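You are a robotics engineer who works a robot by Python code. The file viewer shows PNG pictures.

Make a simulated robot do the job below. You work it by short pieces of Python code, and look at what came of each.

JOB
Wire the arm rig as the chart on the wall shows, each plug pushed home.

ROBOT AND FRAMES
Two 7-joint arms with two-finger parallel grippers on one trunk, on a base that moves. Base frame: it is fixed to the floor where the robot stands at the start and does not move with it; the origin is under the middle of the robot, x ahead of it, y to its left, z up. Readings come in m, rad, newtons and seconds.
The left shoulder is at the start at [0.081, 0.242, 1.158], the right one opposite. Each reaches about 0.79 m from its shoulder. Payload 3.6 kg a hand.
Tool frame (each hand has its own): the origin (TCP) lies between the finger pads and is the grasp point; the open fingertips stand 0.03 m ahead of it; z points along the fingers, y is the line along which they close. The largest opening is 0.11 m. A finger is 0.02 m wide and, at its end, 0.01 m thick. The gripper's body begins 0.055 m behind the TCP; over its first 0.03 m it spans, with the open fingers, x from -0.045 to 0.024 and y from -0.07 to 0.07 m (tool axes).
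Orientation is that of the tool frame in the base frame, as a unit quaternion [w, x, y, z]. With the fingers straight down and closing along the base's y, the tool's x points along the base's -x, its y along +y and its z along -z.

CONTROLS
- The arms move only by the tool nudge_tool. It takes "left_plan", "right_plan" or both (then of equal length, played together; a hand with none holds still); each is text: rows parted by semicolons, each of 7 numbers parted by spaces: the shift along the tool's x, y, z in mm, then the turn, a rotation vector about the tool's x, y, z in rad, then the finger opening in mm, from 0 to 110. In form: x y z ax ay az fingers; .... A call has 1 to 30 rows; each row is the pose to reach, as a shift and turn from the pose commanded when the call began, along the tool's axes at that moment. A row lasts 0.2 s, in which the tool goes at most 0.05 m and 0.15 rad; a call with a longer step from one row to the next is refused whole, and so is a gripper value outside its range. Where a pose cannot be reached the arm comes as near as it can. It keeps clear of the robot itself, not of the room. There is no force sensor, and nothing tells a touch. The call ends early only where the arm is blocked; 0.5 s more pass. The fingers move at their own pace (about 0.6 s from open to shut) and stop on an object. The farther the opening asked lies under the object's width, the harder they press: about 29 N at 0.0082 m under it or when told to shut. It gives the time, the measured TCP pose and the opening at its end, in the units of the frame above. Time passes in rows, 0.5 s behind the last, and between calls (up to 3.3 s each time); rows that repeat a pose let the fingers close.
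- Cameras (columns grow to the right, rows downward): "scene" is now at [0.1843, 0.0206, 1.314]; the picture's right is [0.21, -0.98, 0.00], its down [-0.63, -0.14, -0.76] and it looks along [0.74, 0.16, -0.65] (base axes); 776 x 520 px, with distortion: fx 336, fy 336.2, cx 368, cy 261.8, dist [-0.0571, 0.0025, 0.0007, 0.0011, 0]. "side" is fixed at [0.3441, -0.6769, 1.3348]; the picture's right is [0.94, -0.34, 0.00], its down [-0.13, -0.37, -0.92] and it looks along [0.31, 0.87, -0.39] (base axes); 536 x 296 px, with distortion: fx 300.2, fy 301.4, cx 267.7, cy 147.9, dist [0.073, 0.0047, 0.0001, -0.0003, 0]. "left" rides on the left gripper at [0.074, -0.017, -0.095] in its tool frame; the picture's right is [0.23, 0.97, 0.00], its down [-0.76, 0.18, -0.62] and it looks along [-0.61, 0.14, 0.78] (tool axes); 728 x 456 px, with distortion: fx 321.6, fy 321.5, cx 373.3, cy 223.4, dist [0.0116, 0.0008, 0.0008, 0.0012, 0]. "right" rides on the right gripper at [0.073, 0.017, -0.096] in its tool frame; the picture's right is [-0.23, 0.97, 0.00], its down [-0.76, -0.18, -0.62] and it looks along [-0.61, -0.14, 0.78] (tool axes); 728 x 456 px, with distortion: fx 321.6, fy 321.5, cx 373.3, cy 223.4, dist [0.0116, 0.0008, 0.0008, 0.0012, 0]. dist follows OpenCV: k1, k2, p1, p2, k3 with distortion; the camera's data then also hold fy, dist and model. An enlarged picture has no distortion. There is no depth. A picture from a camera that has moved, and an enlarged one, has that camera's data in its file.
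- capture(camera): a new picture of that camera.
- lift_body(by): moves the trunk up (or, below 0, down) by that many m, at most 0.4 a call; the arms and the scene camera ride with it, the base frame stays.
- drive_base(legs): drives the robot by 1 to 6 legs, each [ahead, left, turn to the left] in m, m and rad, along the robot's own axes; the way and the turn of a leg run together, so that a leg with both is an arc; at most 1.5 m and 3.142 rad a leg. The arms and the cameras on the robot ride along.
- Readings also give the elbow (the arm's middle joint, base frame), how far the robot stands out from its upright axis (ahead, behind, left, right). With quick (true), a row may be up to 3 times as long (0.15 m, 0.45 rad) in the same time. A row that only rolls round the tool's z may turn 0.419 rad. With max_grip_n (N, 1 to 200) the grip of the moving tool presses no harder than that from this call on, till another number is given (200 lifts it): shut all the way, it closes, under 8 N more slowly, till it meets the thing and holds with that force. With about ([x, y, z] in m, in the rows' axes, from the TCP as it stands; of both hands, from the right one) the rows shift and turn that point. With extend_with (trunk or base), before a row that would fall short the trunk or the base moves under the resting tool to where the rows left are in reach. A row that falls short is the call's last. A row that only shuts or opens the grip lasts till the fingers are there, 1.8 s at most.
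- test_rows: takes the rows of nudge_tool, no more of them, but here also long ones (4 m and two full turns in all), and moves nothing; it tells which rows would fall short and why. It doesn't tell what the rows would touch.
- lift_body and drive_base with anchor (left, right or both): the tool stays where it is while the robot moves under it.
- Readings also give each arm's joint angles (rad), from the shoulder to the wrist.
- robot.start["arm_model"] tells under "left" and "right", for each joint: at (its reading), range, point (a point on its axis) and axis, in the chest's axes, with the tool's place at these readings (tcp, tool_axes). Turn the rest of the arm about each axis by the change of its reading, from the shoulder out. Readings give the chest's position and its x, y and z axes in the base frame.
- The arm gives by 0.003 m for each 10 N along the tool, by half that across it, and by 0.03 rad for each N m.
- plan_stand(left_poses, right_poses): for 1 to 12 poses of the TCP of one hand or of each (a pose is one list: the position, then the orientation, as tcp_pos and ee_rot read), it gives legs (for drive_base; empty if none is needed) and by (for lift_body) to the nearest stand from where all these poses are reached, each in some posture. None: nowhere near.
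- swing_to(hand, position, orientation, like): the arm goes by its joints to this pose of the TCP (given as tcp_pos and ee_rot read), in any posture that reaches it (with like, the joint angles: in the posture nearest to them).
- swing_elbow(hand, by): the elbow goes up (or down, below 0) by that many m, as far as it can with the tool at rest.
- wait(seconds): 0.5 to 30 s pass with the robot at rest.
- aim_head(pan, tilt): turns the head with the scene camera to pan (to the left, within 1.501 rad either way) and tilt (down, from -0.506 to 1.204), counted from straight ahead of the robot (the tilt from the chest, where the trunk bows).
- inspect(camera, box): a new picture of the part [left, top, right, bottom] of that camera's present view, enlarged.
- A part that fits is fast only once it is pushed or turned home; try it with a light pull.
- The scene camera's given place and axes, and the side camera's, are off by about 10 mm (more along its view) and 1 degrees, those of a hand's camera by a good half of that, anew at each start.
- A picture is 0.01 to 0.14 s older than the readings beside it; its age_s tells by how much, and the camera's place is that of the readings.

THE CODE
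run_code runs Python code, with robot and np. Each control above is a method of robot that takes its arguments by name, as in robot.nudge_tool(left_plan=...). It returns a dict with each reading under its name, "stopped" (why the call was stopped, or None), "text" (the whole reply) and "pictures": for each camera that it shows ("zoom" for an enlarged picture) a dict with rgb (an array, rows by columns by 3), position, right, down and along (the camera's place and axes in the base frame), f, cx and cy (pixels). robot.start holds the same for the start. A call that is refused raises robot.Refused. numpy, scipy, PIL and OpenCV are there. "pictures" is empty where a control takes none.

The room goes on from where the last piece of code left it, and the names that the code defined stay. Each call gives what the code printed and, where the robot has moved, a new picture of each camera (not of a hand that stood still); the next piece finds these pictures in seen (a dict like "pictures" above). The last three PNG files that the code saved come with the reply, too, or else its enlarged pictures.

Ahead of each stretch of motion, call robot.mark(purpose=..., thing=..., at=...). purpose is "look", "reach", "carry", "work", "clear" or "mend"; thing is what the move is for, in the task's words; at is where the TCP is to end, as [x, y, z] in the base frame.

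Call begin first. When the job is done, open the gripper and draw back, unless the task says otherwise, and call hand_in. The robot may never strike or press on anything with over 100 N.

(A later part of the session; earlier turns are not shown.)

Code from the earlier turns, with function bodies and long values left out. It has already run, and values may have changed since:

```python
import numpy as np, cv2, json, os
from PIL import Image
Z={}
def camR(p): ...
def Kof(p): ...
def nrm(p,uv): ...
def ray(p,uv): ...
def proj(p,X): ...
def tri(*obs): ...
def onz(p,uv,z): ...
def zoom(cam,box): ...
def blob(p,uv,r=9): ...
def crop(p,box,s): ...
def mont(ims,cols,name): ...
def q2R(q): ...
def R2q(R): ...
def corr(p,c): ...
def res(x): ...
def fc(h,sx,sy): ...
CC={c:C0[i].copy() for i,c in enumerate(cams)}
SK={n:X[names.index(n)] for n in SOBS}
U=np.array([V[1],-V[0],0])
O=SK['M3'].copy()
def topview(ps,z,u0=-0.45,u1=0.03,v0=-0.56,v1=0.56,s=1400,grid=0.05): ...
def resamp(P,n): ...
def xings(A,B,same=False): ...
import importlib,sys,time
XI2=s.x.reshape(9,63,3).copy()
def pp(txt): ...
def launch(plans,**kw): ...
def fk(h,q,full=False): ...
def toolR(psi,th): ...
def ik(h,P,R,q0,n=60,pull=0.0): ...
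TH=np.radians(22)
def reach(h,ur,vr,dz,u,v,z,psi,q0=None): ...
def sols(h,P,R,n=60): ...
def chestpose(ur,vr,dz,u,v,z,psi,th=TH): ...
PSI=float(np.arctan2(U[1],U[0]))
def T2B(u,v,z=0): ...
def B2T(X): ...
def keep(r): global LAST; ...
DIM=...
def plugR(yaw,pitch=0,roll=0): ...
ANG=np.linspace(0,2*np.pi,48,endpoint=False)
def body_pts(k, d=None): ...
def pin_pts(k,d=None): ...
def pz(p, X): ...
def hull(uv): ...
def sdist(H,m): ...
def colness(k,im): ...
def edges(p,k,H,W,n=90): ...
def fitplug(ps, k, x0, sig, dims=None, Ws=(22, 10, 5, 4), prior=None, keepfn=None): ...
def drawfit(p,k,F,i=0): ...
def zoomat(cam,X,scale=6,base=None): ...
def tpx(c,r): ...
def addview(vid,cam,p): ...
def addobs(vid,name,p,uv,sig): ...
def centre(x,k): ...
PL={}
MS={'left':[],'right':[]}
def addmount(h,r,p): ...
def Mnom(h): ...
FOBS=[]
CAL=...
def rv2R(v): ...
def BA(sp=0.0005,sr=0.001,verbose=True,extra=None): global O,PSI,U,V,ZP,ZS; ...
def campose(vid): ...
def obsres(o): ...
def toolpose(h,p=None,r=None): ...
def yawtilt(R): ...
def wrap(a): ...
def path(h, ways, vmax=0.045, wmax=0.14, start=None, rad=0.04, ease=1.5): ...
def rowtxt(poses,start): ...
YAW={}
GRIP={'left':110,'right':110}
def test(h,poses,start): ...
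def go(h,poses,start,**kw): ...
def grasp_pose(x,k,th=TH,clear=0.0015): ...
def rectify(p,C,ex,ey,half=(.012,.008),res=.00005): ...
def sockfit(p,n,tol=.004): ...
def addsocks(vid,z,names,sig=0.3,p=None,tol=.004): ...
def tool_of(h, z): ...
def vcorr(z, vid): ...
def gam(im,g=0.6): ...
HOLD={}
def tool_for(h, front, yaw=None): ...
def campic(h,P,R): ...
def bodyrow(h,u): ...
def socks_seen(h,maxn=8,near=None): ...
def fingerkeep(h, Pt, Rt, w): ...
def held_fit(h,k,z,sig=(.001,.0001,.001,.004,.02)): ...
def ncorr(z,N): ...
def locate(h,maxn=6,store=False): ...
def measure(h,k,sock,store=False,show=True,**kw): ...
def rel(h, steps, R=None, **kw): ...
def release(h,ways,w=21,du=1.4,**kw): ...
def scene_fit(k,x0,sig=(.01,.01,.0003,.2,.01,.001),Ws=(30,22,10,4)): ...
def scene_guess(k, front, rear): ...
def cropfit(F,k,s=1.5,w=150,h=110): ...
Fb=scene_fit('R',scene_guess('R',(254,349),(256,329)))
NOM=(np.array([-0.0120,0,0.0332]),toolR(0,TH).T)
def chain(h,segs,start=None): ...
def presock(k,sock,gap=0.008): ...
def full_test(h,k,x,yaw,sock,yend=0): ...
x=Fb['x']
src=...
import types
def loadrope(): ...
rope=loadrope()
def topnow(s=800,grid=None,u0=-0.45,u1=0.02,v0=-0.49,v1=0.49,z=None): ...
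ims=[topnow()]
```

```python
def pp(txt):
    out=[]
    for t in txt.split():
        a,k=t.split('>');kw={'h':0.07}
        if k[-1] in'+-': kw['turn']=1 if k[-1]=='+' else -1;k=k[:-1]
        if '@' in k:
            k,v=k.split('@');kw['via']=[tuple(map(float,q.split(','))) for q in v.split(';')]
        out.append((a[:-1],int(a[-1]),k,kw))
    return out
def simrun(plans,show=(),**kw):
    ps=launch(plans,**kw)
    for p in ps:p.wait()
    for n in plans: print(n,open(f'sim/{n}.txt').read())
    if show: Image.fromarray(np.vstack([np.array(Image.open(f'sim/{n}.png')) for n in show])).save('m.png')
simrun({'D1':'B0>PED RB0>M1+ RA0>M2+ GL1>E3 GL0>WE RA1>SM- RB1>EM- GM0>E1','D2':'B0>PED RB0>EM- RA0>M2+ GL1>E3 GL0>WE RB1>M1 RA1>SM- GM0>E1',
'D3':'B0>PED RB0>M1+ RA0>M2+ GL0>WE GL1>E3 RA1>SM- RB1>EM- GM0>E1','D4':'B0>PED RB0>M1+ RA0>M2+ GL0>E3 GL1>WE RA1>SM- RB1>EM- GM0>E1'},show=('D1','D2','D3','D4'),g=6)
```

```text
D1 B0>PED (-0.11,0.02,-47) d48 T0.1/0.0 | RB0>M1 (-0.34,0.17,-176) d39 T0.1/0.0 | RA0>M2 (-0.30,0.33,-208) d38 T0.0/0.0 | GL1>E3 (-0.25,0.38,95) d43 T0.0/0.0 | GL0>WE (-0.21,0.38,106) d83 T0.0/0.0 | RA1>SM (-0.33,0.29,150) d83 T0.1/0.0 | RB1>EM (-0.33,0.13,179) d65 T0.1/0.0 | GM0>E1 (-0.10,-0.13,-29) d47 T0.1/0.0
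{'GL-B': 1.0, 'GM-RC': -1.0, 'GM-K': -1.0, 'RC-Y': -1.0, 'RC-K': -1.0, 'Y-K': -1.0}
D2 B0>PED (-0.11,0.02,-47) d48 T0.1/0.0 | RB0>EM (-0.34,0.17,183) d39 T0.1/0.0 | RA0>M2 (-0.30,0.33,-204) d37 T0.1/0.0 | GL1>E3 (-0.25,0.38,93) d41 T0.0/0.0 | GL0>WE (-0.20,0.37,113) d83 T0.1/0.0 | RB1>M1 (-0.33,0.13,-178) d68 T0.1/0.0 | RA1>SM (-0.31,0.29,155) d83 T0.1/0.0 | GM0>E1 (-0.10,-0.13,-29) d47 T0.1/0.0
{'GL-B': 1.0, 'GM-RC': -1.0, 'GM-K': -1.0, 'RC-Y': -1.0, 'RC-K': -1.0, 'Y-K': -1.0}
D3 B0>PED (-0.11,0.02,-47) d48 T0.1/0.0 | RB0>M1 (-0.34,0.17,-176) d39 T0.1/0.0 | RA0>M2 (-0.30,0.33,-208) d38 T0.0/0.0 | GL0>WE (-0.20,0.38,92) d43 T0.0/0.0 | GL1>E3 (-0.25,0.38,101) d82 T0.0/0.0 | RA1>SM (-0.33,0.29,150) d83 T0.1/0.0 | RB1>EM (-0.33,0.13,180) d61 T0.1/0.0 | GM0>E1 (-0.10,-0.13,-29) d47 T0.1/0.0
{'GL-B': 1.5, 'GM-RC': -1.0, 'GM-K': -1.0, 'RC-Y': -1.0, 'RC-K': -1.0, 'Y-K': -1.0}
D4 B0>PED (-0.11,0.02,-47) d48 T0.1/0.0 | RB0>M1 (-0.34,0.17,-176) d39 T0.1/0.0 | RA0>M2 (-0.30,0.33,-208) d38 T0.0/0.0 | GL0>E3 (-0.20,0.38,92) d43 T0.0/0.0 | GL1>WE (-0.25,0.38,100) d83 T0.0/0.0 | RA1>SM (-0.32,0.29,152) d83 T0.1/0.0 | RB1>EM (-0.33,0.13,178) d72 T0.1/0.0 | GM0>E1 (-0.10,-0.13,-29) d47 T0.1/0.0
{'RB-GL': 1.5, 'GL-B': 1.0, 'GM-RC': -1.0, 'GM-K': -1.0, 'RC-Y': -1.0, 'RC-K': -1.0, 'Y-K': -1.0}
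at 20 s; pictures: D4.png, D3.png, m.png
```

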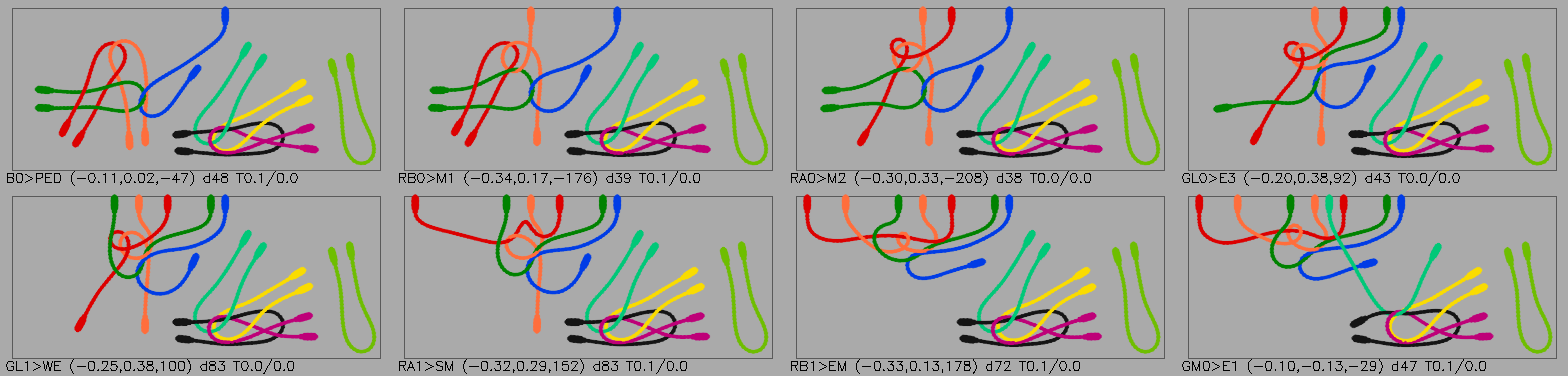

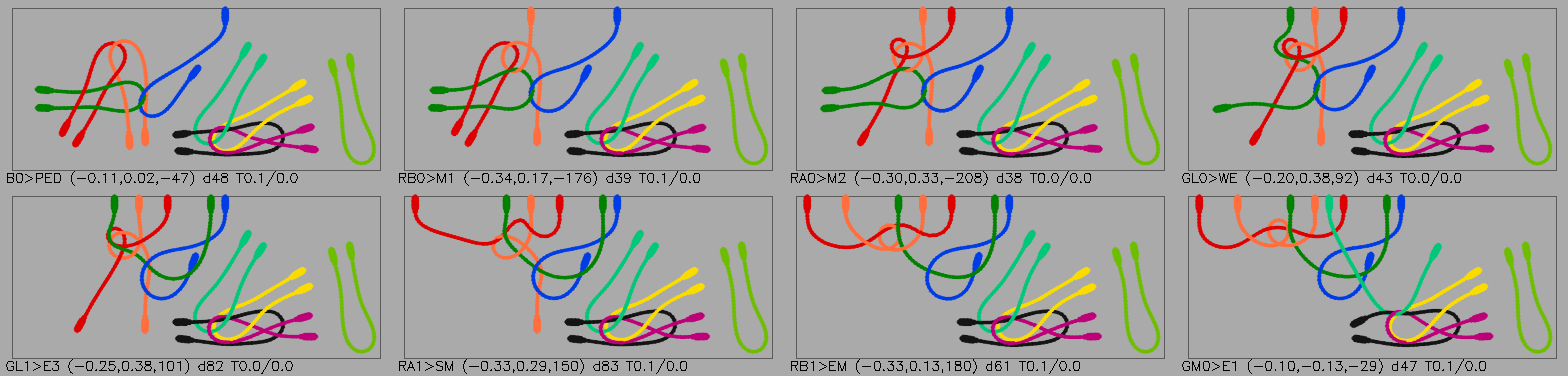

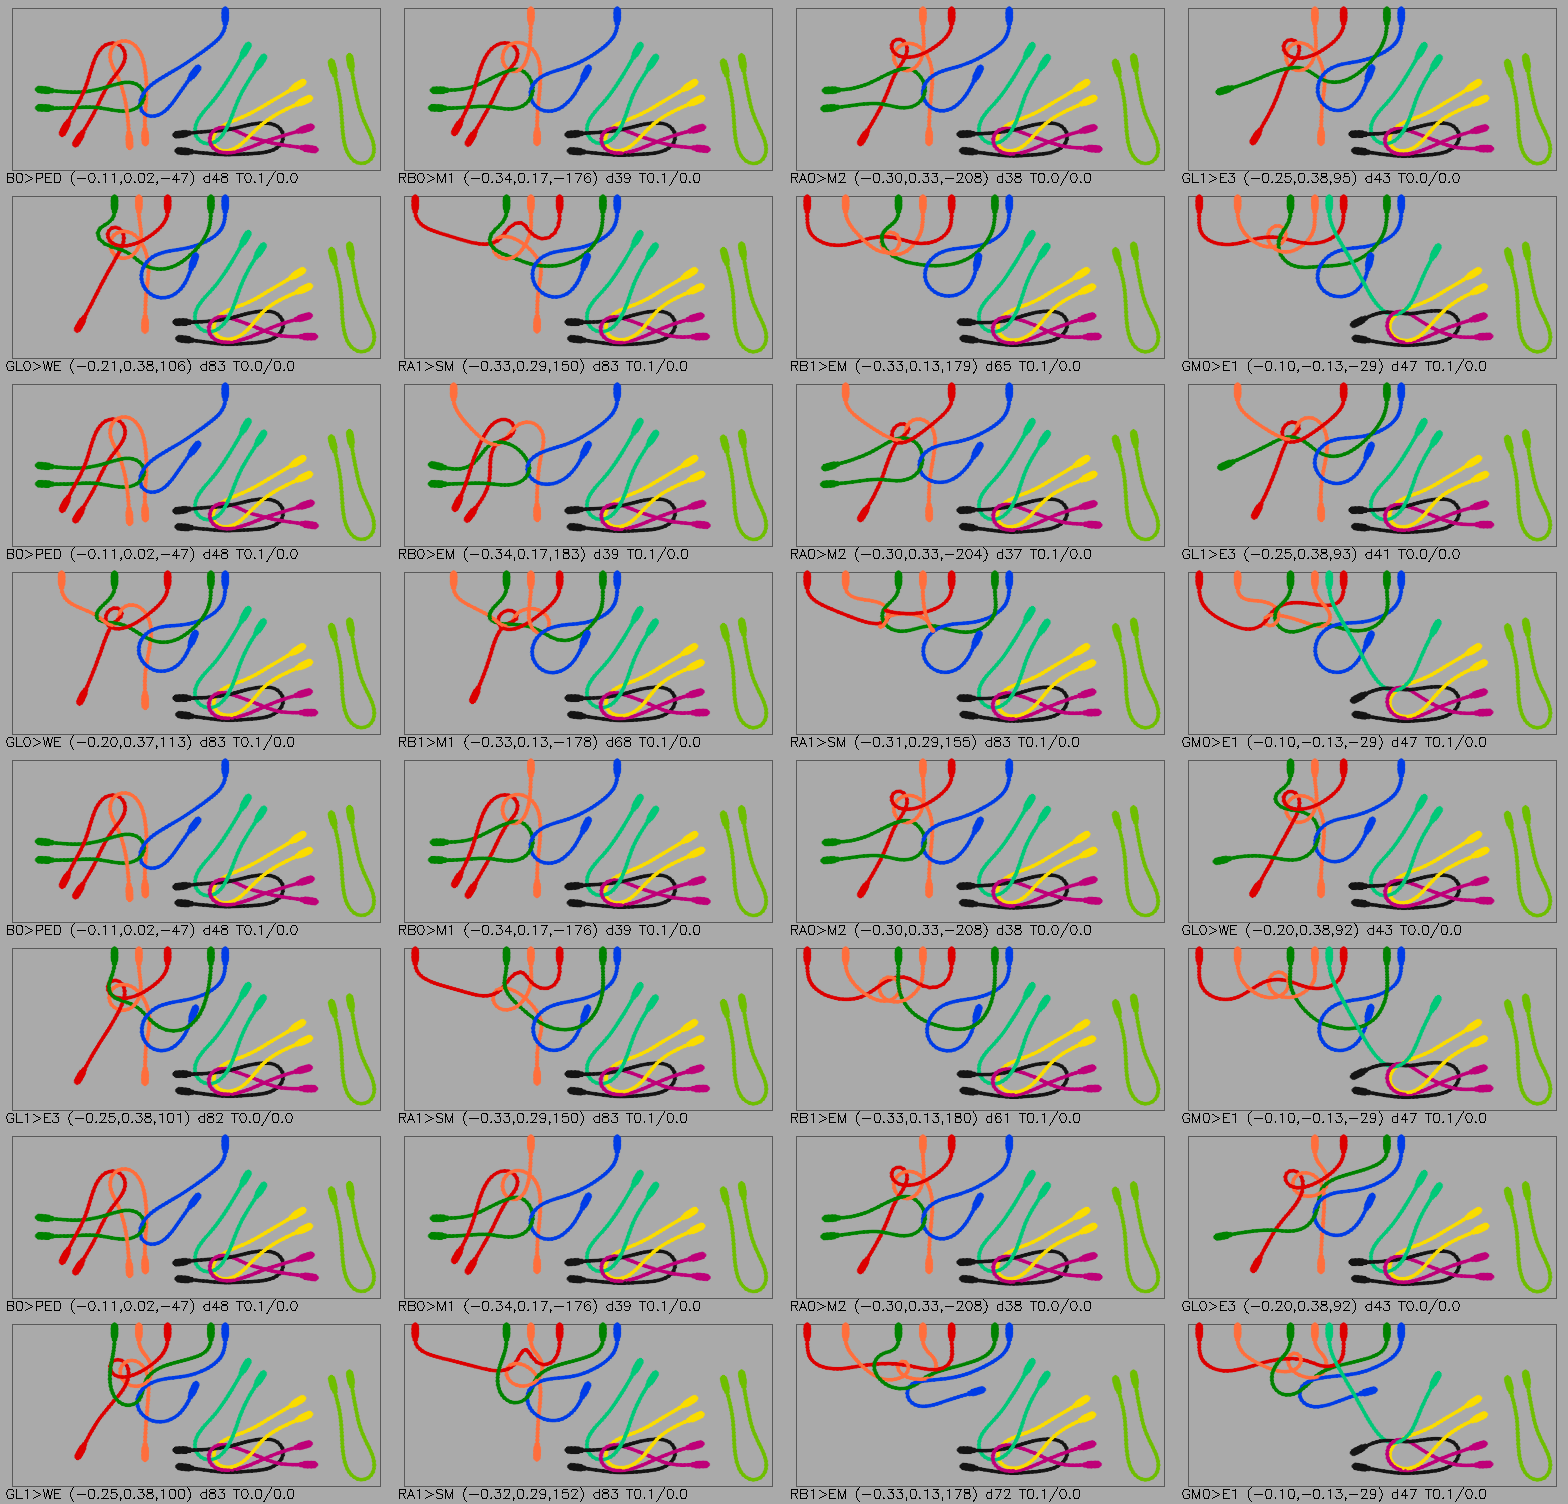

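```python
s_=open('runplan.py').read().replace(".save('sim/'+name+'.png')",".save('sim/'+name+'.bmp')");open('runplan.py','w').write(s_)
def simrun(plans,show=(),**kw):
    ps=launch(plans,**kw)
    for p in ps:p.wait()
    for n in plans: print(n,open(f'sim/{n}.txt').read())
    if show: Image.fromarray(np.vstack([np.array(Image.open(f'sim/{n}.bmp')) for n in show])).save('m.png')
    else: blank()
def blank(): Image.fromarray(np.zeros((4,4,3),np.uint8)).save('m.png')
CUR={}
def approach_ways(k,x,yaw,op=32,hgt=0.04):
    G=grasp_pose(x,k);return [(G+[0,0,hgt+0.04],PSI+yaw,TH,op),(G+[0,0,hgt],PSI+yaw,TH,op)]
def run(h,pl,purpose,thing,at=None,**kw):
    step=int(np.ceil(len(pl[0])/30));r=robot.test_rows(**{h+'_plan':rowtxt(pl[0][::-1][::step][::-1],pl[1])})
    if 'every row' not in r['text']: print('NOT RUN',len(pl[0]),r['text'][:600]);return None
    robot.mark(purpose=purpose,thing=thing,at=(pl[0][-1][0] if at is None else at).tolist());r=go(h,*pl,**kw);CMD[h]=pl[0][-1][:2];return r
CMD={}
x=Fb['x'];yaw=wrap(x[3]-PSI)
r=run('left',path('left',approach_ways('R',x,yaw),ease=2),'reach','red lead plug for M1',grasp_pose(x,'R'));blank()
```

```text
t 26.2 left T [-0.3264  0.1593  0.9223] err mm [ 0.8 -2.  -0.1] rot [ 4. -3. -0.] grip 0.0322 q [ 1.26  0.72 -1.23  2.15  2.52 -2.33 -0.83] elbow [-0.35  0.43  1.05]
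at 26 s; pictures: scene, left, side
```

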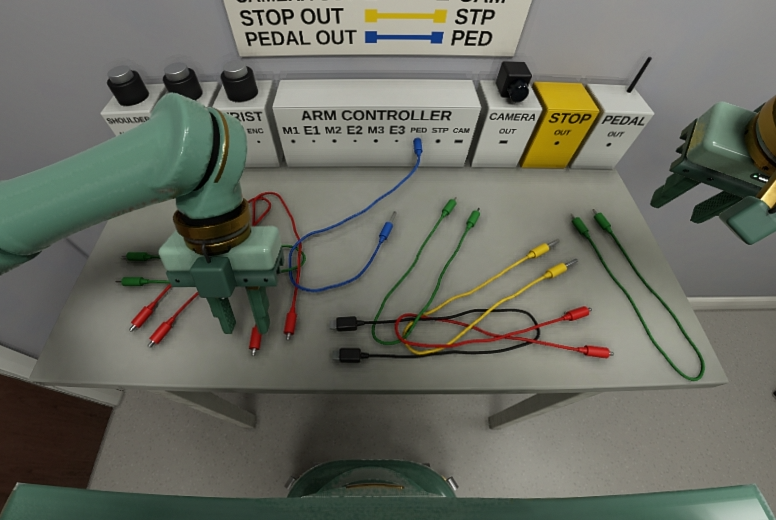

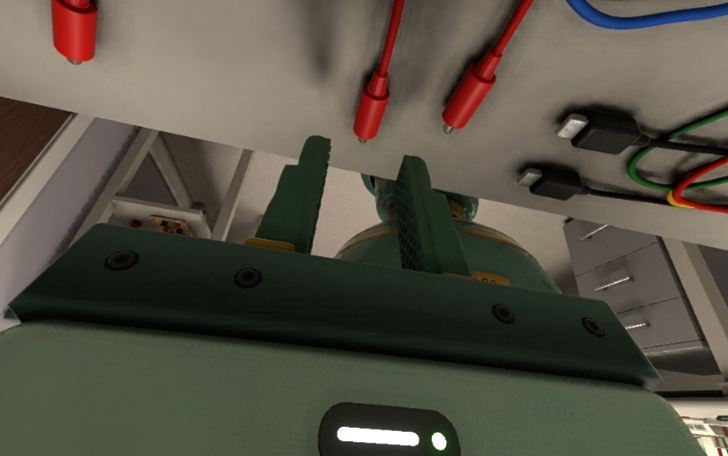

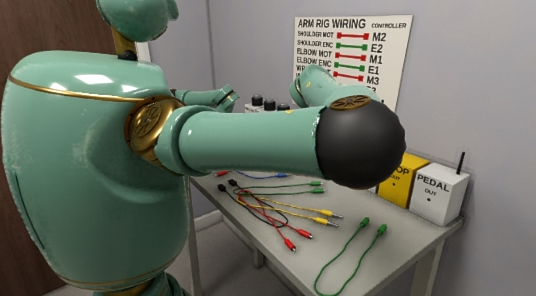

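```python
addmount('left',LAST,seen['left']);print(MS['left'][-1])
base=robot.capture(camera='left')['pictures']['left'];addview('left2','left',base)
sb=robot.capture(camera='scene')['pictures']['scene'];addview('scene2','scene',sb)
for n in('E2','E3','STP','CAM','CO','SO','PO','M1'): addsocks('scene2',zoomat('scene',SK[n],6,sb),[n])
def uncorr(p,cam):
    C=CC[cam];R=camR(p)@rv2R(C[3:]).T;q=dict(p);q['position']=p['position']-R@C[:3];q['right'],q['down'],q['along']=R.T;return q
ims=[]
for nm,k,x0 in(('RB1','R',scene_guess('R',(289,335),(291,315))),('RA1','R',PL['RA1']),('RB0','R',Fb['x'])):
    key=nm[:2]+'7' if False else nm;x0=x0.copy();x0[2]=ZP;fn='Q'+nm
    if nm!='RB0':
        Fs=scene_fit(k,x0);addobs('scene2',fn,Fs['p'],pz(Fs['p'],centre(Fs['x'],k))[0],0.4);x0=Fs['x']
    z=zoomat('left',centre(x0,k),4,base);p=corr(z,CC['left'])
    F=fitplug([p],k,x0,[.005,.005,.0002,.05,.01,.001],dims=['r','L'],Ws=(26,10,4));print(nm,B2T(F['x'][:3]),np.degrees(F['x'][3]-PSI),np.degrees(F['x'][4]),F['dims'],F['n'],F['med']);ims.append(gam(drawfit(p,k,F),.8))
    if nm!='RB0': addobs('left2',fn,z,pz(p,F['x'][:3]-plugR(*F['x'][3:])[:,0]*F['dims']['L']/2)[0],0.8);CAL['P'][fn]=centre(x0,k)[:2]
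z=zoom('left',[275,115,457,229]);Z['lf3']=z;p=corr(z,CC['left']);im=gam(z['rgb'],.5).copy();Pt,Rt=tool_of('left',z)
for sx in(-1,1):
    for sy in(-1,1):
        uv=pz(p,Pt+Rt@[sx*CAL['fg'][0],sy*(LAST['left_grip_width']/2+CAL['fg'][1]),.03])[0];print(sx,sy,uv);cv2.drawMarker(im,tuple(int(round(a)) for a in uv),(255,0,0),cv2.MARKER_CROSS,10,1)
mont([ims[2],im],2,'m.png')
```

```text
[ 0.0734 -0.0177 -0.0947 -0.5658 -0.4498  1.287 ]
scene fit [-0.3288  0.1178  0.8563] yaw 178.3 pitch 0.2 [77] [0.31]
RB1 [-0.3315  0.1167  0.8563] -181.71816900006 0.042619633831849545 {'r': 0.00691, 'L': 0.02821} [81] [0.16]
scene fit [-0.3426  0.301   0.8564] yaw 153.2 pitch 0.2 [82] [0.13]
RA1 [-0.3454  0.3     0.8564] 152.9895921199523 0.16824089338250595 {'r': 0.00695, 'L': 0.02826} [65] [0.2]
RB0 [-0.3532  0.1597  0.8564] -179.9935312178802 -0.18791923264459734 {'r': 0.00695, 'L': 0.02775} [81] [0.3]
-1 -1 [201.9327 245.2215]
-1 1 [473.2654 297.6224]
1 -1 [226.0938  94.1356]
1 1 [518.7258 156.0181]
at 26 s; pictures: m.png
```

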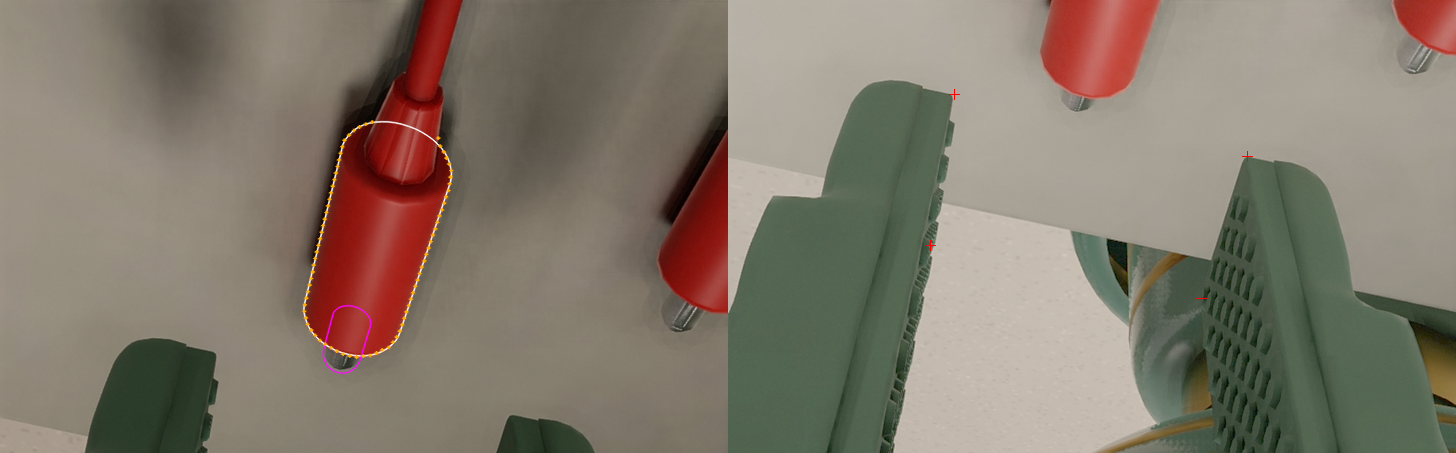

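```python
for (sx,sy,uv) in((1,-1,(224,94)),(-1,1,(475,299)),(1,1,(519,156))): FOBS.append(('left',sx,sy,0.0322,nrm(Z['lf3'],uv)[0],2/Z['lf3']['f']))
BA(verbose=False);print(CC['left']*1000,CC['right']*1000,ZP,ZS,O,PSI,[(v,(CAL['N'][v]*1000).round(1)) for v in('left2','scene2')])
def hand_fit(h,k,x0,scale=4,zsig=0.0007,Ws=(30,12,4),psig=0.015):
    base=robot.capture(camera=h)['pictures'][h];z=zoomat(h,centre(x0,k),scale,base);p=corr(z,CC[h]);x0=x0.copy()
    F=fitplug([p],k,x0,[.005,.005,zsig,.05,psig,.001],Ws=Ws);F['p']=p;F['st']=tool_of(h,z);Pt,Rt=F['st']
    print('hand fit',B2T(F['x'][:3]),'yaw %.1f pitch %.1f'%(np.degrees(wrap(F['x'][3]-PSI)),np.degrees(F['x'][4])),F['n'],F['med'],'in tool',(Rt.T@(F['x'][:3]-Pt)*1000).round(2),'cam-cmd',((Pt-CMD[h][0])*1000).round(1));return F
for k in 'BYRG': DIM[k].update(r=.00693,L=.0281)
F=hand_fit('left','R',Fb['x'])
r=keep(robot.wait(seconds=0.5));print(r['t'],(np.array(r['left_tcp_pos'])-CMD['left'][0])*1000)
F=hand_fit('left','R',Fb['x']);blank()
```

```text
[ 3.141   8.149  -4.589  -1.4255  7.476   6.9335] [ 1.5245  5.2082 -2.3002 -0.5551 12.737   6.9996] 0.8568312491179585 0.91023567974243 [0.8504 0.196  0.    ] 0.28474908360706286 [('left2', array([ 0.6,  0.9, -0.1,  0.5, -0.3, -0.5])), ('scene2', array([-0.3, -0.2,  0.1,  0.2, -0.5,  0.4]))]
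hand fit [-0.3518  0.16    0.8567] yaw -179.9 pitch -1.0 [81] [0.31] in tool [ 0.49 -0.16 69.83] cam-cmd [-0.1 -1.8 -0.6]
26.7 [ 0.9416 -2.0744 -0.0223]
hand fit [-0.3524  0.1601  0.8569] yaw -180.0 pitch -0.9 [81] [0.32] in tool [-0.13 -0.37 69.89] cam-cmd [-0.1 -1.9 -0.6]
at 27 s; pictures: scene, side
```

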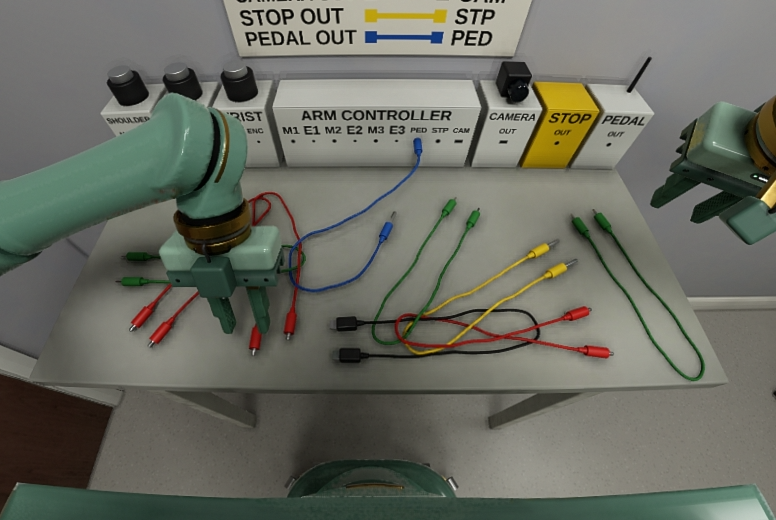

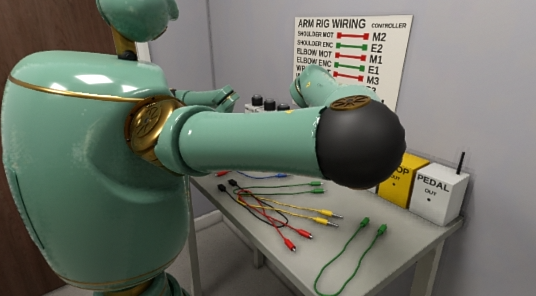

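```python
def clearance(h,poses):
    sy=1 if h=='right' else -1
    B=[[x,y,z] for x in(-.045,.024) for y in(-.07,0,.07) for z in(-.055,-.085,-.12)]+[[.074+a,sy*.017+b,-.095+c] for a in(-.022,.022) for b in(-.022,.022) for c in(-.03,.012)]+[[.045*np.cos(a),.045*np.sin(a),z] for a in ANG[::6] for z in(-.14,-.2,-.25)]
    out=1
    for P,R,*_ in poses:
        T=B2T(P+np.array(B)@R.T)
        d=np.minimum(np.hypot(np.maximum(-T[:,0],0),np.maximum(T[:,2]-0.97,0)),np.hypot(np.maximum(0.008-T[:,0],0),np.maximum(T[:,2]-1.02,0)))
        out=min(out,d.min(),(T[:,2]-0.85).min())
    return out
def grasp(h,k,F,thing,op=26,clear=0.0013):
    X=F['x'];st=F['st'];y=YAW[h]+wrap(X[3]-YAW[h]);G=grasp_pose(X,k,clear=clear);G[2]+=(X[2]-ZP) if k!='K' else 0
    poses,_=path(h,[(G+[0,0,0.018],y,TH,op),(G,y,TH,op)],start=st,vmax=0.018);poses+=[poses[-1][:2]+(0,y)]
    robot.mark(purpose='reach',thing=thing,at=G.tolist());r=go(h,poses,st);CMD[h]=poses[-1][:2]
    Rg=toolR(y,TH);HOLD[h]=(Rg.T@(X[:3]-G),Rg.T@plugR(X[3],X[4],X[5]))
    base=robot.capture(camera=h)['pictures'][h];Pt,Rt=tool_of(h,base);addmount(h,r,base)
    z=zoomat(h,Pt+Rt@(HOLD[h][0]-0.006*HOLD[h][1][:,0]),4.5,base);Fh=held_fit(h,k,z,sig=(.0012,.0001,.0008,.004,.015))
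    print('expected',(HOLD[h][0]*1000).round(2),'held',(Fh['c']*1000).round(2),'pitch %.2f'%np.degrees(Fh['x'][4]),Fh['n'],Fh['med']);HOLD[h]=(Fh['c'],Fh['R'])
    return Fh
def carry_ways(h,k,sock,via=(),gap=0.007,yend=0,lift=0.045,back=0.035):
    P0=toolpose(h)[0];P,yw,th=tool_for(h,SK[sock]-U*(DIM[k]['Lp']+gap));yw=PSI+yend+wrap(yw-PSI)
    return [(P0+[0,0,0.012],YAW[h],TH,0),(P0+[0,0,lift],None,None,0)]+[(T2B(*q),None,None,0) for q in via]+[(P-U*back+[0,0,0.022],yw,th,0),(P-U*0.008,yw,th,0),(P,yw,th,0)]
def carry(h,k,sock,thing,**kw):
    w=carry_ways(h,k,sock,**kw);pl=path(h,w[:-1],vmax=0.04,ease=2);P,yw,th,_=w[-1]
    pl[0].extend([(P-U*0.003,toolR(yw,th),0,yw),(P,toolR(yw,th),0,yw)]);print('clearance',round(clearance(h,pl[0]),3))
    return run(h,pl,'carry',thing)
Fh=grasp('left','R',F,'red lead plug for M1')
if 0.011<LAST['left_grip_width']<0.0145:
    r=carry('left','R','M1','red lead plug to M1')
    if r: F=measure('left','R','M1',store=True)
```

```text
t 28.2 left T [-0.3261  0.1611  0.8843] err mm [1.9 1.5 1.5] rot [-6.  2.  0.] grip 0.0129 q [ 1.14  0.71 -1.21  2.12  2.39 -2.32 -0.92] elbow [-0.36  0.43  1.02]
expected [-12.57   0.    32.97] held [-12.16  -0.1   33.5 ] pitch -0.89 [46] [0.77]
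clearance 0.029
t 34.3 left T [-0.0413  0.1454  0.9342] err mm [-0.9  1.3 -2.1] rot [ 5. -3.  2.] grip 0.0129 q [ 1.43  0.49 -1.26  1.54  1.51 -1.8   1.54] elbow [-0.3   0.37  1.08]
['E1', 'M2', 'WE', 'E2', 'WM', 'M3'] rms 0.52 N [-0.7  1.   1.3  1.  -0.1  1.8] | in hand [-12.03  -0.09  34.13] [50] [0.6] | pitch -1.18 yaw -0.08 roll 0.00 tip mm [-8.03  1.36 -1.1 ] face mm [-17.53   1.38  -0.9 ]
at 34 s; pictures: scene, left, side, fit.png
```

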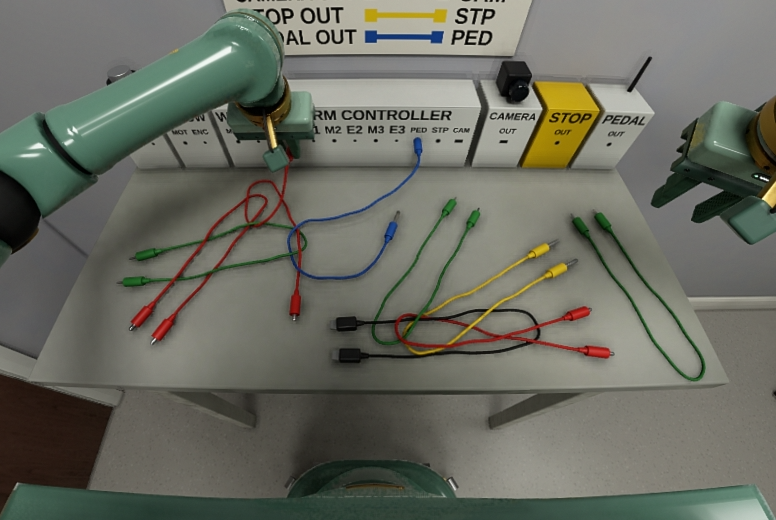

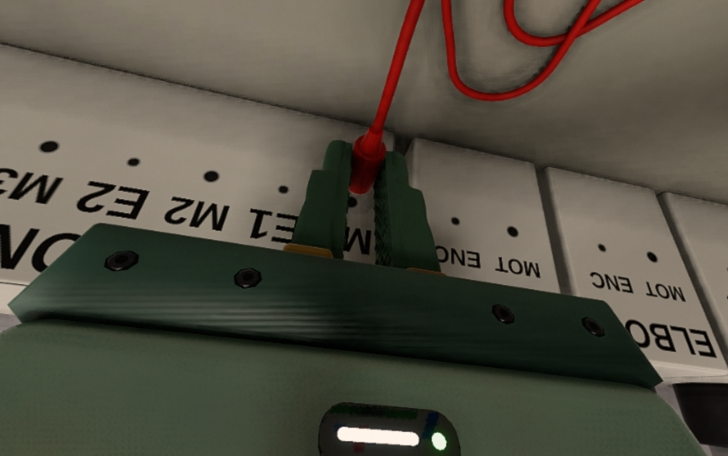

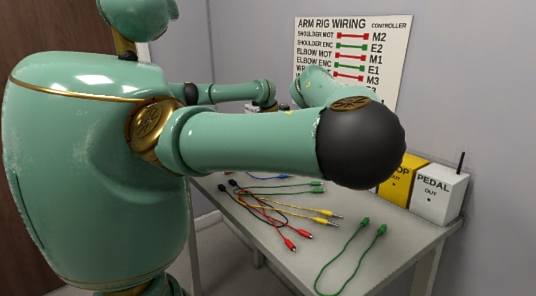

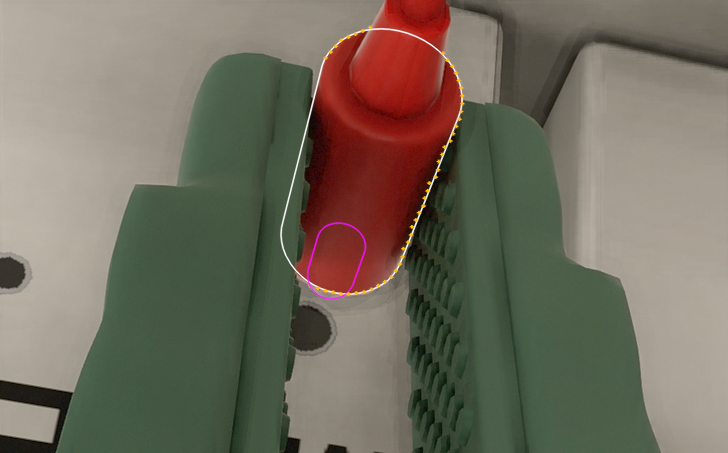

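```python
BA(verbose=False);print(CC['left']*1000,CC['right']*1000,ZP,ZS,O,PSI)
NG={'n':48}
def body_pts(k,d=None):
    d=d or DIM[k]
    if k=='K':
        e=d.get('e',.0018);S=np.array([[np.cos(a)*np.cos(b),np.sin(a)*np.cos(b),np.sin(b)] for a in np.linspace(0,np.pi/2,4) for b in np.linspace(0,np.pi/2,4)])
        P=np.vstack([(S*e+np.array([d['L']/2,d['w']/2,d['h']/2])-e)*[i,j,l] for i in(1,-1) for j in(1,-1) for l in(1,-1)]);P[:,0]-=d['L']/2;return P
    e=d.get('e',.0008);n=NG['n'];A=np.linspace(0,2*np.pi,n,endpoint=False)
    return np.vstack([np.c_[np.full(n,x),r*np.cos(A),r*np.sin(A)] for x,r in((0,d['r']-e),(-.3*e,d['r']-.3*e),(-e,d['r']),(-d['L']+e,d['r']),(-d['L']+.3*e,d['r']-.3*e),(-d['L'],d['r']-e))])
for k in 'BYRG': DIM[k]['e']=.0008
rb=robot.capture(camera='right')['pictures']['right']
for nm in('GR0','GR1'):
    x0=PL[nm].copy();x0[2]=ZP;p=corr(zoomat('right',centre(x0,'G'),6,rb),CC['right']);NG['n']=48
    x0=fitplug([p],'G',x0,[.005,.005,.0002,.05,.01,.001],Ws=(30,10,4))['x']
    for n in(48,10,12,14,16,20):
        NG['n']=n;best=None
        for ro in((0,) if n==48 else np.arange(3)/3*2*np.pi/n):
            x1=x0.copy();x1[5]=ro;G_=fitplug([p],'G',x1,[.005,.005,.0001,.05,.01,.3],dims=['r','L','e'],Ws=(4,4));rr=np.abs(sdist(G_['H'][0],G_['E'][0]));sc=np.sort(rr)[:int(len(rr)*.85)].mean()
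            if best is None or sc<best[0]: best=(sc,G_)
        print(nm,n,round(best[0],3),best[1]['dims'],np.degrees(best[1]['x'][4]).round(2))
NG['n']=48
mont([gam(p['rgb'])],1,'m.png')
```

```text
[ 3.072   8.1273 -4.8069 -2.0068  7.9979  7.1945] [ 1.5423  5.1919 -2.129  -0.4107 12.4567  7.1916] 0.8566432757396907 0.9100004381840134 [0.8506 0.1959 0.    ] 0.28425062460461037
GR0 48 0.152 {'r': 0.00693, 'L': 0.02847, 'e': 0.00094} 0.06
GR0 10 0.138 {'r': 0.00722, 'L': 0.02959, 'e': 0.00207} 0.09
GR0 12 0.127 {'r': 0.0071, 'L': 0.02901, 'e': 0.00153} 0.07
GR0 14 0.142 {'r': 0.00692, 'L': 0.02841, 'e': 0.0007} 0.05
GR0 16 0.133 {'r': 0.00698, 'L': 0.02859, 'e': 0.001} 0.06
GR0 20 0.148 {'r': 0.00695, 'L': 0.0284, 'e': 0.00092} 0.06
GR1 48 0.091 {'r': 0.00691, 'L': 0.02808, 'e': 0.00068} 0.08
GR1 10 0.105 {'r': 0.0072, 'L': 0.02905, 'e': 0.00153} 0.07
GR1 12 0.08 {'r': 0.0071, 'L': 0.02885, 'e': 0.00132} 0.11
GR1 14 0.089 {'r': 0.00704, 'L': 0.0289, 'e': 0.0013} 0.09
GR1 16 0.072 {'r': 0.00701, 'L': 0.0288, 'e': 0.00121} 0.07
GR1 20 0.09 {'r': 0.00692, 'L': 0.02826, 'e': 0.00065} 0.08
at 34 s; pictures: m.png
```

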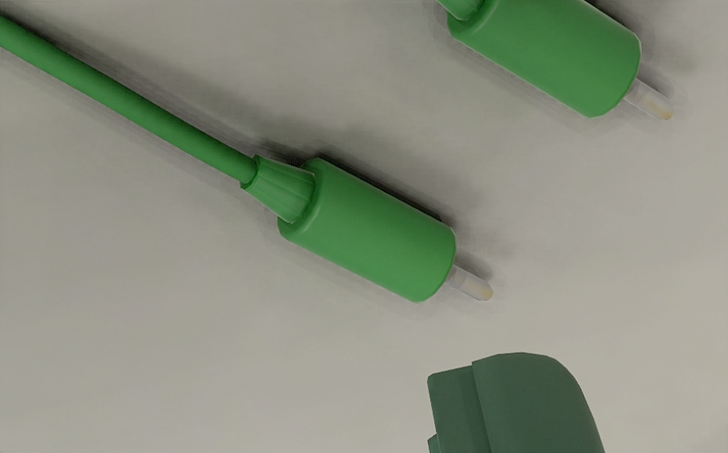

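```python
NG['n']=16
for k in 'BYRG': DIM[k].update(r=.00699,L=.0283,e=.0008)
def held_fit(h,k,z,sig=(.001,.0001,.0007,.004,.015),rsig=.015):
    p=corr(z,CC[h]);Pt,Rt=tool_of(h,z);c,Rp=HOLD[h];Rw=Rt@Rp;a=Rw[:,0];x0=np.r_[Pt+Rt@c,np.arctan2(a[1],a[0]),np.arcsin(a[2]),np.arcsin(Rt[2,1]) if k=='K' else 0]
    pr=lambda y:np.r_[(Rt.T@(y[:3]-Pt)-c*[1,0,1])/sig[:3],(plugR(*y[3:6])[:,0]@Rt[:,1])/sig[3],(y[4]-x0[4])/sig[4]]
    kf=fingerkeep(h,Pt,Rt,LAST[h+'_grip_width']);best=None
    for ro in((0,) if k=='K' else (0,.13,.26)):
        x1=x0.copy();x1[5]+=ro
        F=fitplug([p],k,x1,[.005,.005,.005,.05,.2,.3 if k!='K' else rsig],Ws=(18,8,4),prior=pr,keepfn=kf);rr=np.sort(np.abs(sdist(F['H'][0],F['E'][0])));F['sc']=rr[:int(len(rr)*.8)].mean()
        if best is None or F['sc']<best['sc']: best=F
    F=best;F['c']=Rt.T@(F['x'][:3]-Pt);F['R']=Rt.T@plugR(*F['x'][3:]);F['p']=p;return F
F=measure('left','R','M1');print(F['sd'],F['sc'])
```

```text
['E1', 'M2', 'WE', 'E2', 'WM', 'M3'] rms 0.36 N [-0.4  1.1  1.   0.5 -0.1  1. ] | in hand [-12.27  -0.03  34.36] [50] [0.77] | pitch -1.11 yaw -0.06 roll 13.52 tip mm [-7.61  1.41 -1.33] face mm [-17.1    1.42  -1.15]
[0.0004 0.0002 0.0003 0.0028 0.0083 0.0543] 0.5754171560646192
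at 34 s; pictures: fit.png
```

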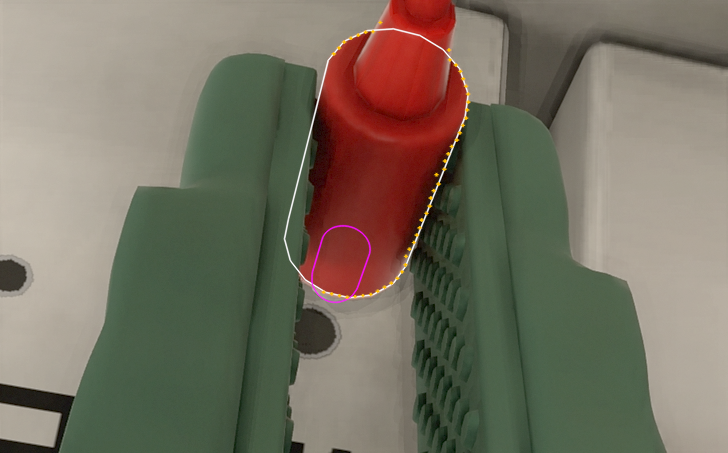

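```python
def tomouth(h,F,gap=1.3):
    e=F['e']*1000;d=-e[0]-gap
    return rel(h,[(d*0.55,-e[1],-e[2],0),(d,-e[1],-e[2],0)])
robot.mark(purpose='work',thing='red lead plug into M1',at=(toolpose('left')[0]+U*0.018).tolist())
tomouth('left',F);F=measure('left','R','M1',store=True)
```

```text
t 35.0 stopped None moved mm [ 6.2 -1.5  1.3] grip 0.0129
['E1', 'M2', 'WE', 'E2', 'WM', 'M3'] rms 0.41 N [-0.6 -1.5  0.5  0.1  0.1 -0. ] | in hand [-12.34  -0.03  34.34] [50] [0.72] | pitch -0.85 yaw -0.06 roll 13.19 tip mm [-1.09  0.35 -0.56] face mm [-10.59   0.36  -0.42]
at 35 s; pictures: scene, left, side, fit.png
```

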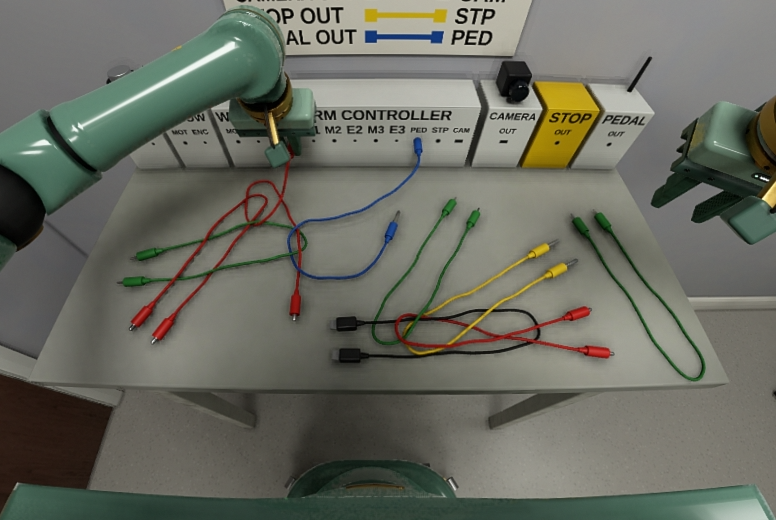

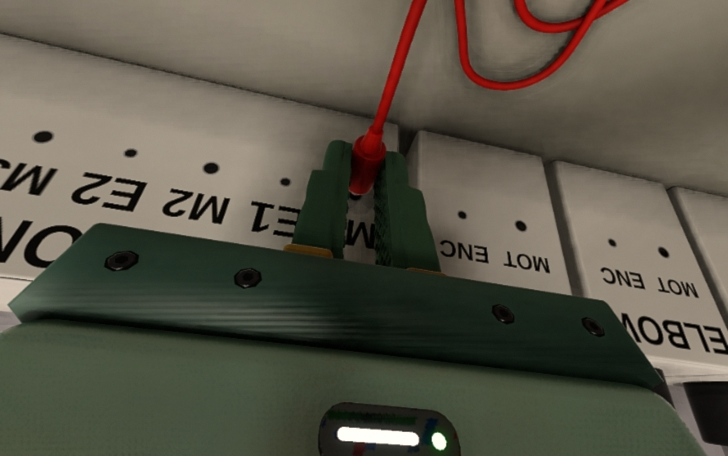

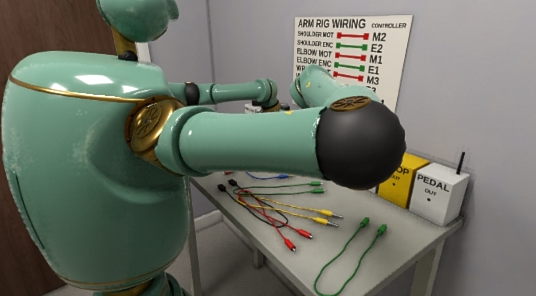

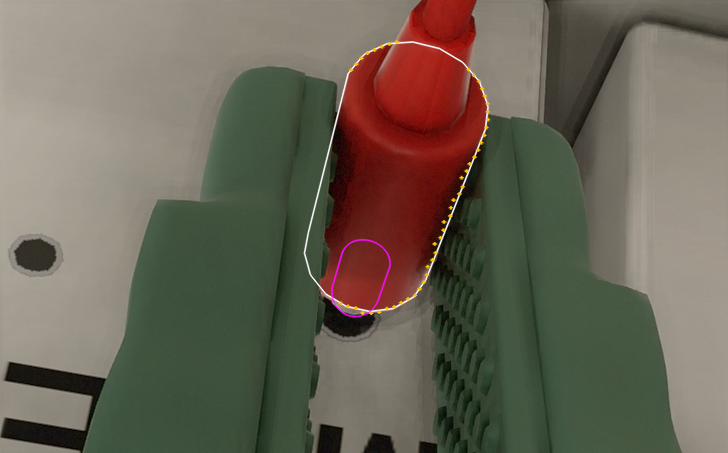

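```python
def enter(h,F,depth=5):
    e=F['e']*1000;d=-e[0]+depth
    return rel(h,[(max(-e[0]-0.8,0.2),-e[1],-e[2],0),(-e[0]+depth*0.45,-e[1],-e[2],0),(d,-e[1],-e[2],0)])
def press(h,d):   # d: further travel of the aim in mm
    n=max(2,int(np.ceil(d/5)));return rel(h,[(d*(i+1)/n,0,0,0) for i in range(n)]+[(d,0,0,0)])
enter('left',F);F=measure('left','R','M1')
if F['e'][0]>0.003:
    press('left',DIM['R']['Lp']*1000-5+5.5);F=measure('left','R','M1')
```

```text
t 35.9 stopped None moved mm [ 5.1 -0.9  0.8] grip 0.0129
['E1', 'M2', 'WE', 'E2', 'WM', 'M3'] rms 0.43 N [-0.9 -0.1  0.2 -0.3 -0.   0.7] | in hand [-12.45  -0.04  34.09] [50] [0.37] | pitch -0.61 yaw -0.06 roll 14.03 tip mm [ 3.28  0.28 -0.28] face mm [-6.22  0.29 -0.18]
t 36.7 stopped None moved mm [ 7.5  0.2 -0.1] grip 0.0129
['E1', 'M2', 'WE', 'E2', 'WM', 'M3'] rms 0.45 N [-0.6  0.5 -0.3  0.1  0.2 -0.5] | in hand [-12.22  -0.01  34.25] [50] [0.5] | pitch -1.58 yaw 0.05 roll 14.35 tip mm [10.96  0.26 -0.81] face mm [ 1.46  0.25 -0.55]
at 37 s; pictures: scene, left, side, fit.png
```

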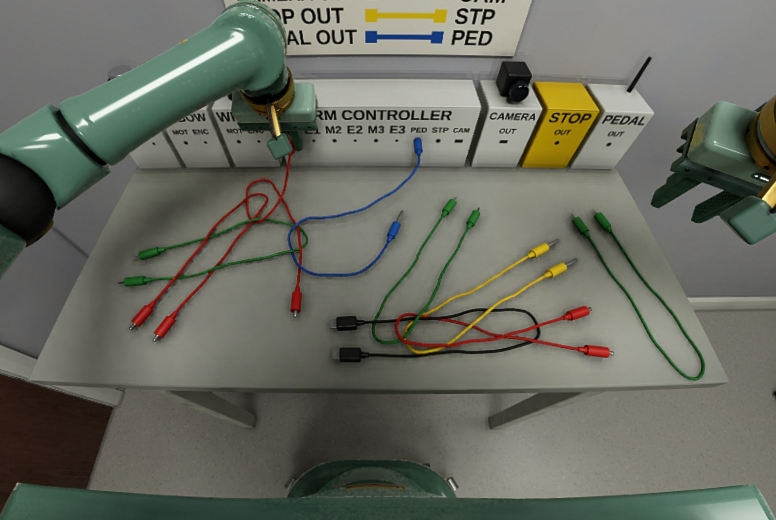

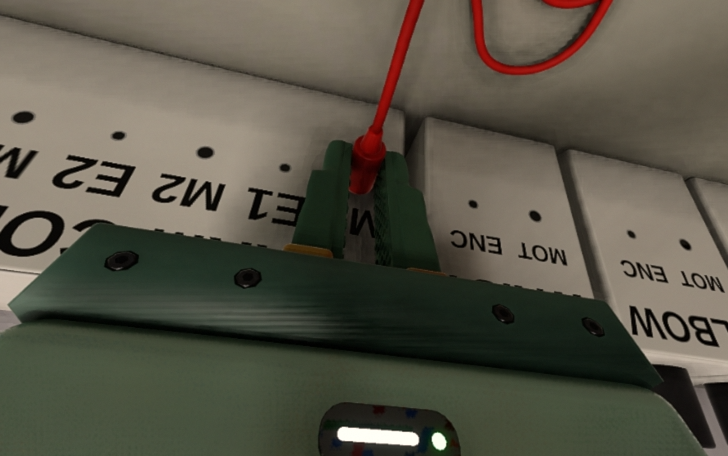

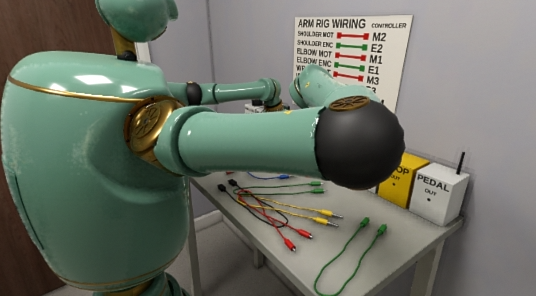

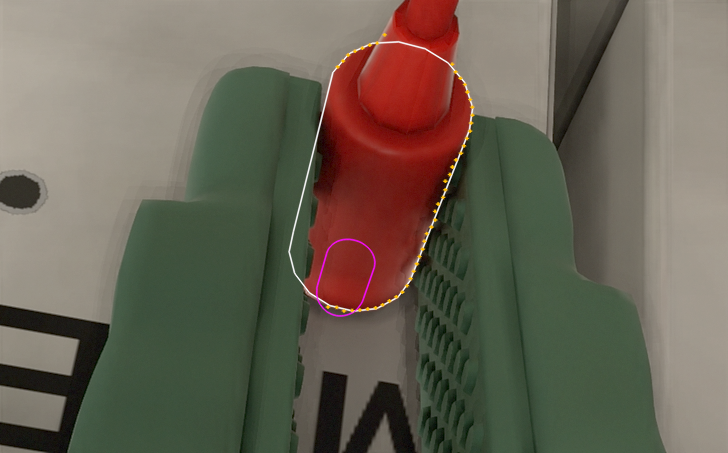

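```python
def pull(h,d=6.5): return rel(h,[(-d*0.55,0,0,0),(-d,0,0,0)])
robot.mark(purpose='work',thing='red lead plug in M1, light pull',at=toolpose('left')[0].tolist())
pull('left');F=measure('left','R','M1',show=False)
Fb=scene_fit('R',scene_guess('R',(137,325),(150,306)));x=Fb['x'];yaw=wrap(x[3]-PSI)-2*np.pi
Image.fromarray(cropfit(Fb,'R')).save('m.png')
```

```text
t 37.4 stopped None moved mm [-0.4 -0.1 -0.4] grip 0.0129
['E1', 'M2', 'WE', 'E2', 'WM', 'M3'] rms 0.45 N [-0.6 -0.3  0.4  0.3  0.1 -0.6] | in hand [-12.24  -0.01  34.28] [50] [0.51] | pitch -0.87 yaw 0.24 roll 13.05 tip mm [11.    0.27 -0.76] face mm [ 1.5   0.23 -0.61]
scene fit [-0.3192  0.3367  0.8565] yaw 154.0 pitch -0.1 [82] [0.32]
at 37 s; pictures: scene, side, m.png
```

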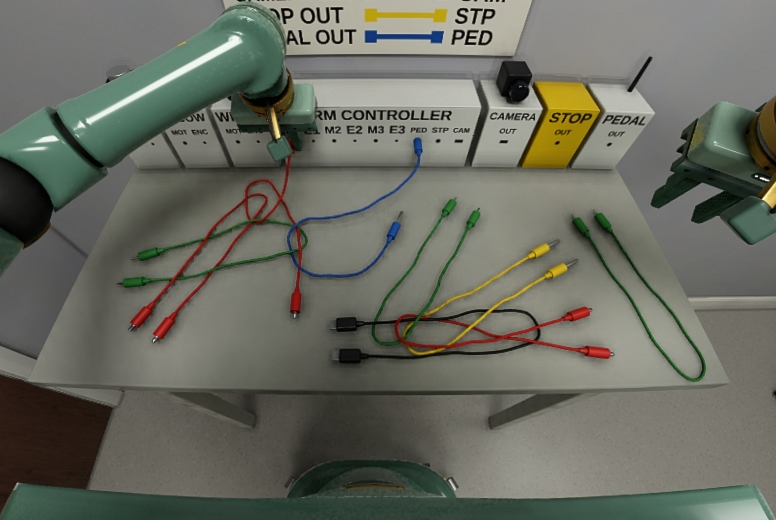

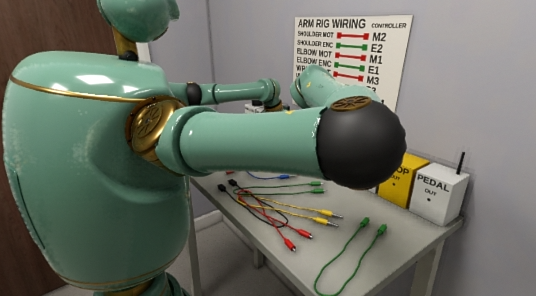

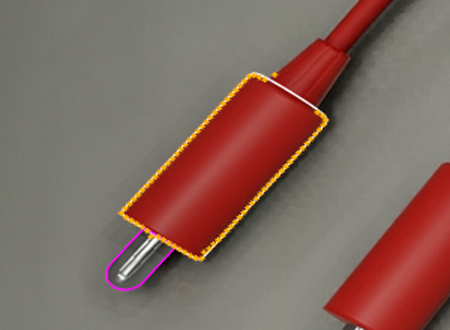

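```python
def next_pick(h,k,x,yaw,thing,via=(),op=32,du=1.4,w=21,test_sock=None,yend=0,**kw):
    P0=toolpose(h)[0];G=grasp_pose(x,k)
    ways=[(P0-U*0.045+[0,0,0.06],YAW[h]+np.clip(PSI+yaw-YAW[h],-.3,.3),TH,op)]+[(T2B(*q),None,None,op) for q in via]+approach_ways(k,x,yaw,op)
    pl=release(h,ways,w=w,du=du,ease=2);print('clearance',round(clearance(h,pl[0][4:]),3))
    if test_sock:
        sy=YAW[h];YAW[h]=PSI+yaw;S=presock(k,test_sock)
        p2,_=chain(h,[[(G,PSI+yaw,TH,34)],[(G+[0,0,0.05],None,None,0),(S-U*0.035+[0,0,0.02],PSI+yend,TH,0),(S+U*0.025,PSI+yend,TH,0)]],start=pl[0][-1][:2]);YAW[h]=sy
        if 'every row' not in test(h,pl[0]+p2,pl[1])['text']: GRIP[h]=0;return None
    return run(h,pl,'reach',thing,G,**kw)
r=next_pick('left','R',x,yaw,'second red lead plug for M2',test_sock='M2')
if r: F=hand_fit('left','R',x);Image.fromarray(gam(drawfit(F['p'],'R',F),.8)).save('m.png')
else: blank()
```

```text
clearance 0.045
63 rows: every row is in reach
t 44.4 left T [-0.3014  0.3277  0.9256] err mm [-4.1  0.4  2.9] rot [-3.  4. -5.] grip 0.0309 q [ 1.44  1.13 -1.41  2.11  2.5  -2.39 -1.7 ] elbow [-0.42  0.52  1.11]
hand fit [-0.3205  0.3369  0.8561] yaw 153.2 pitch -0.5 [58] [0.33] in tool [ 5.97 -0.25 71.37] cam-cmd [-3.8  0.3  1.8]
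at 44 s; pictures: scene, left, side, m.png
```

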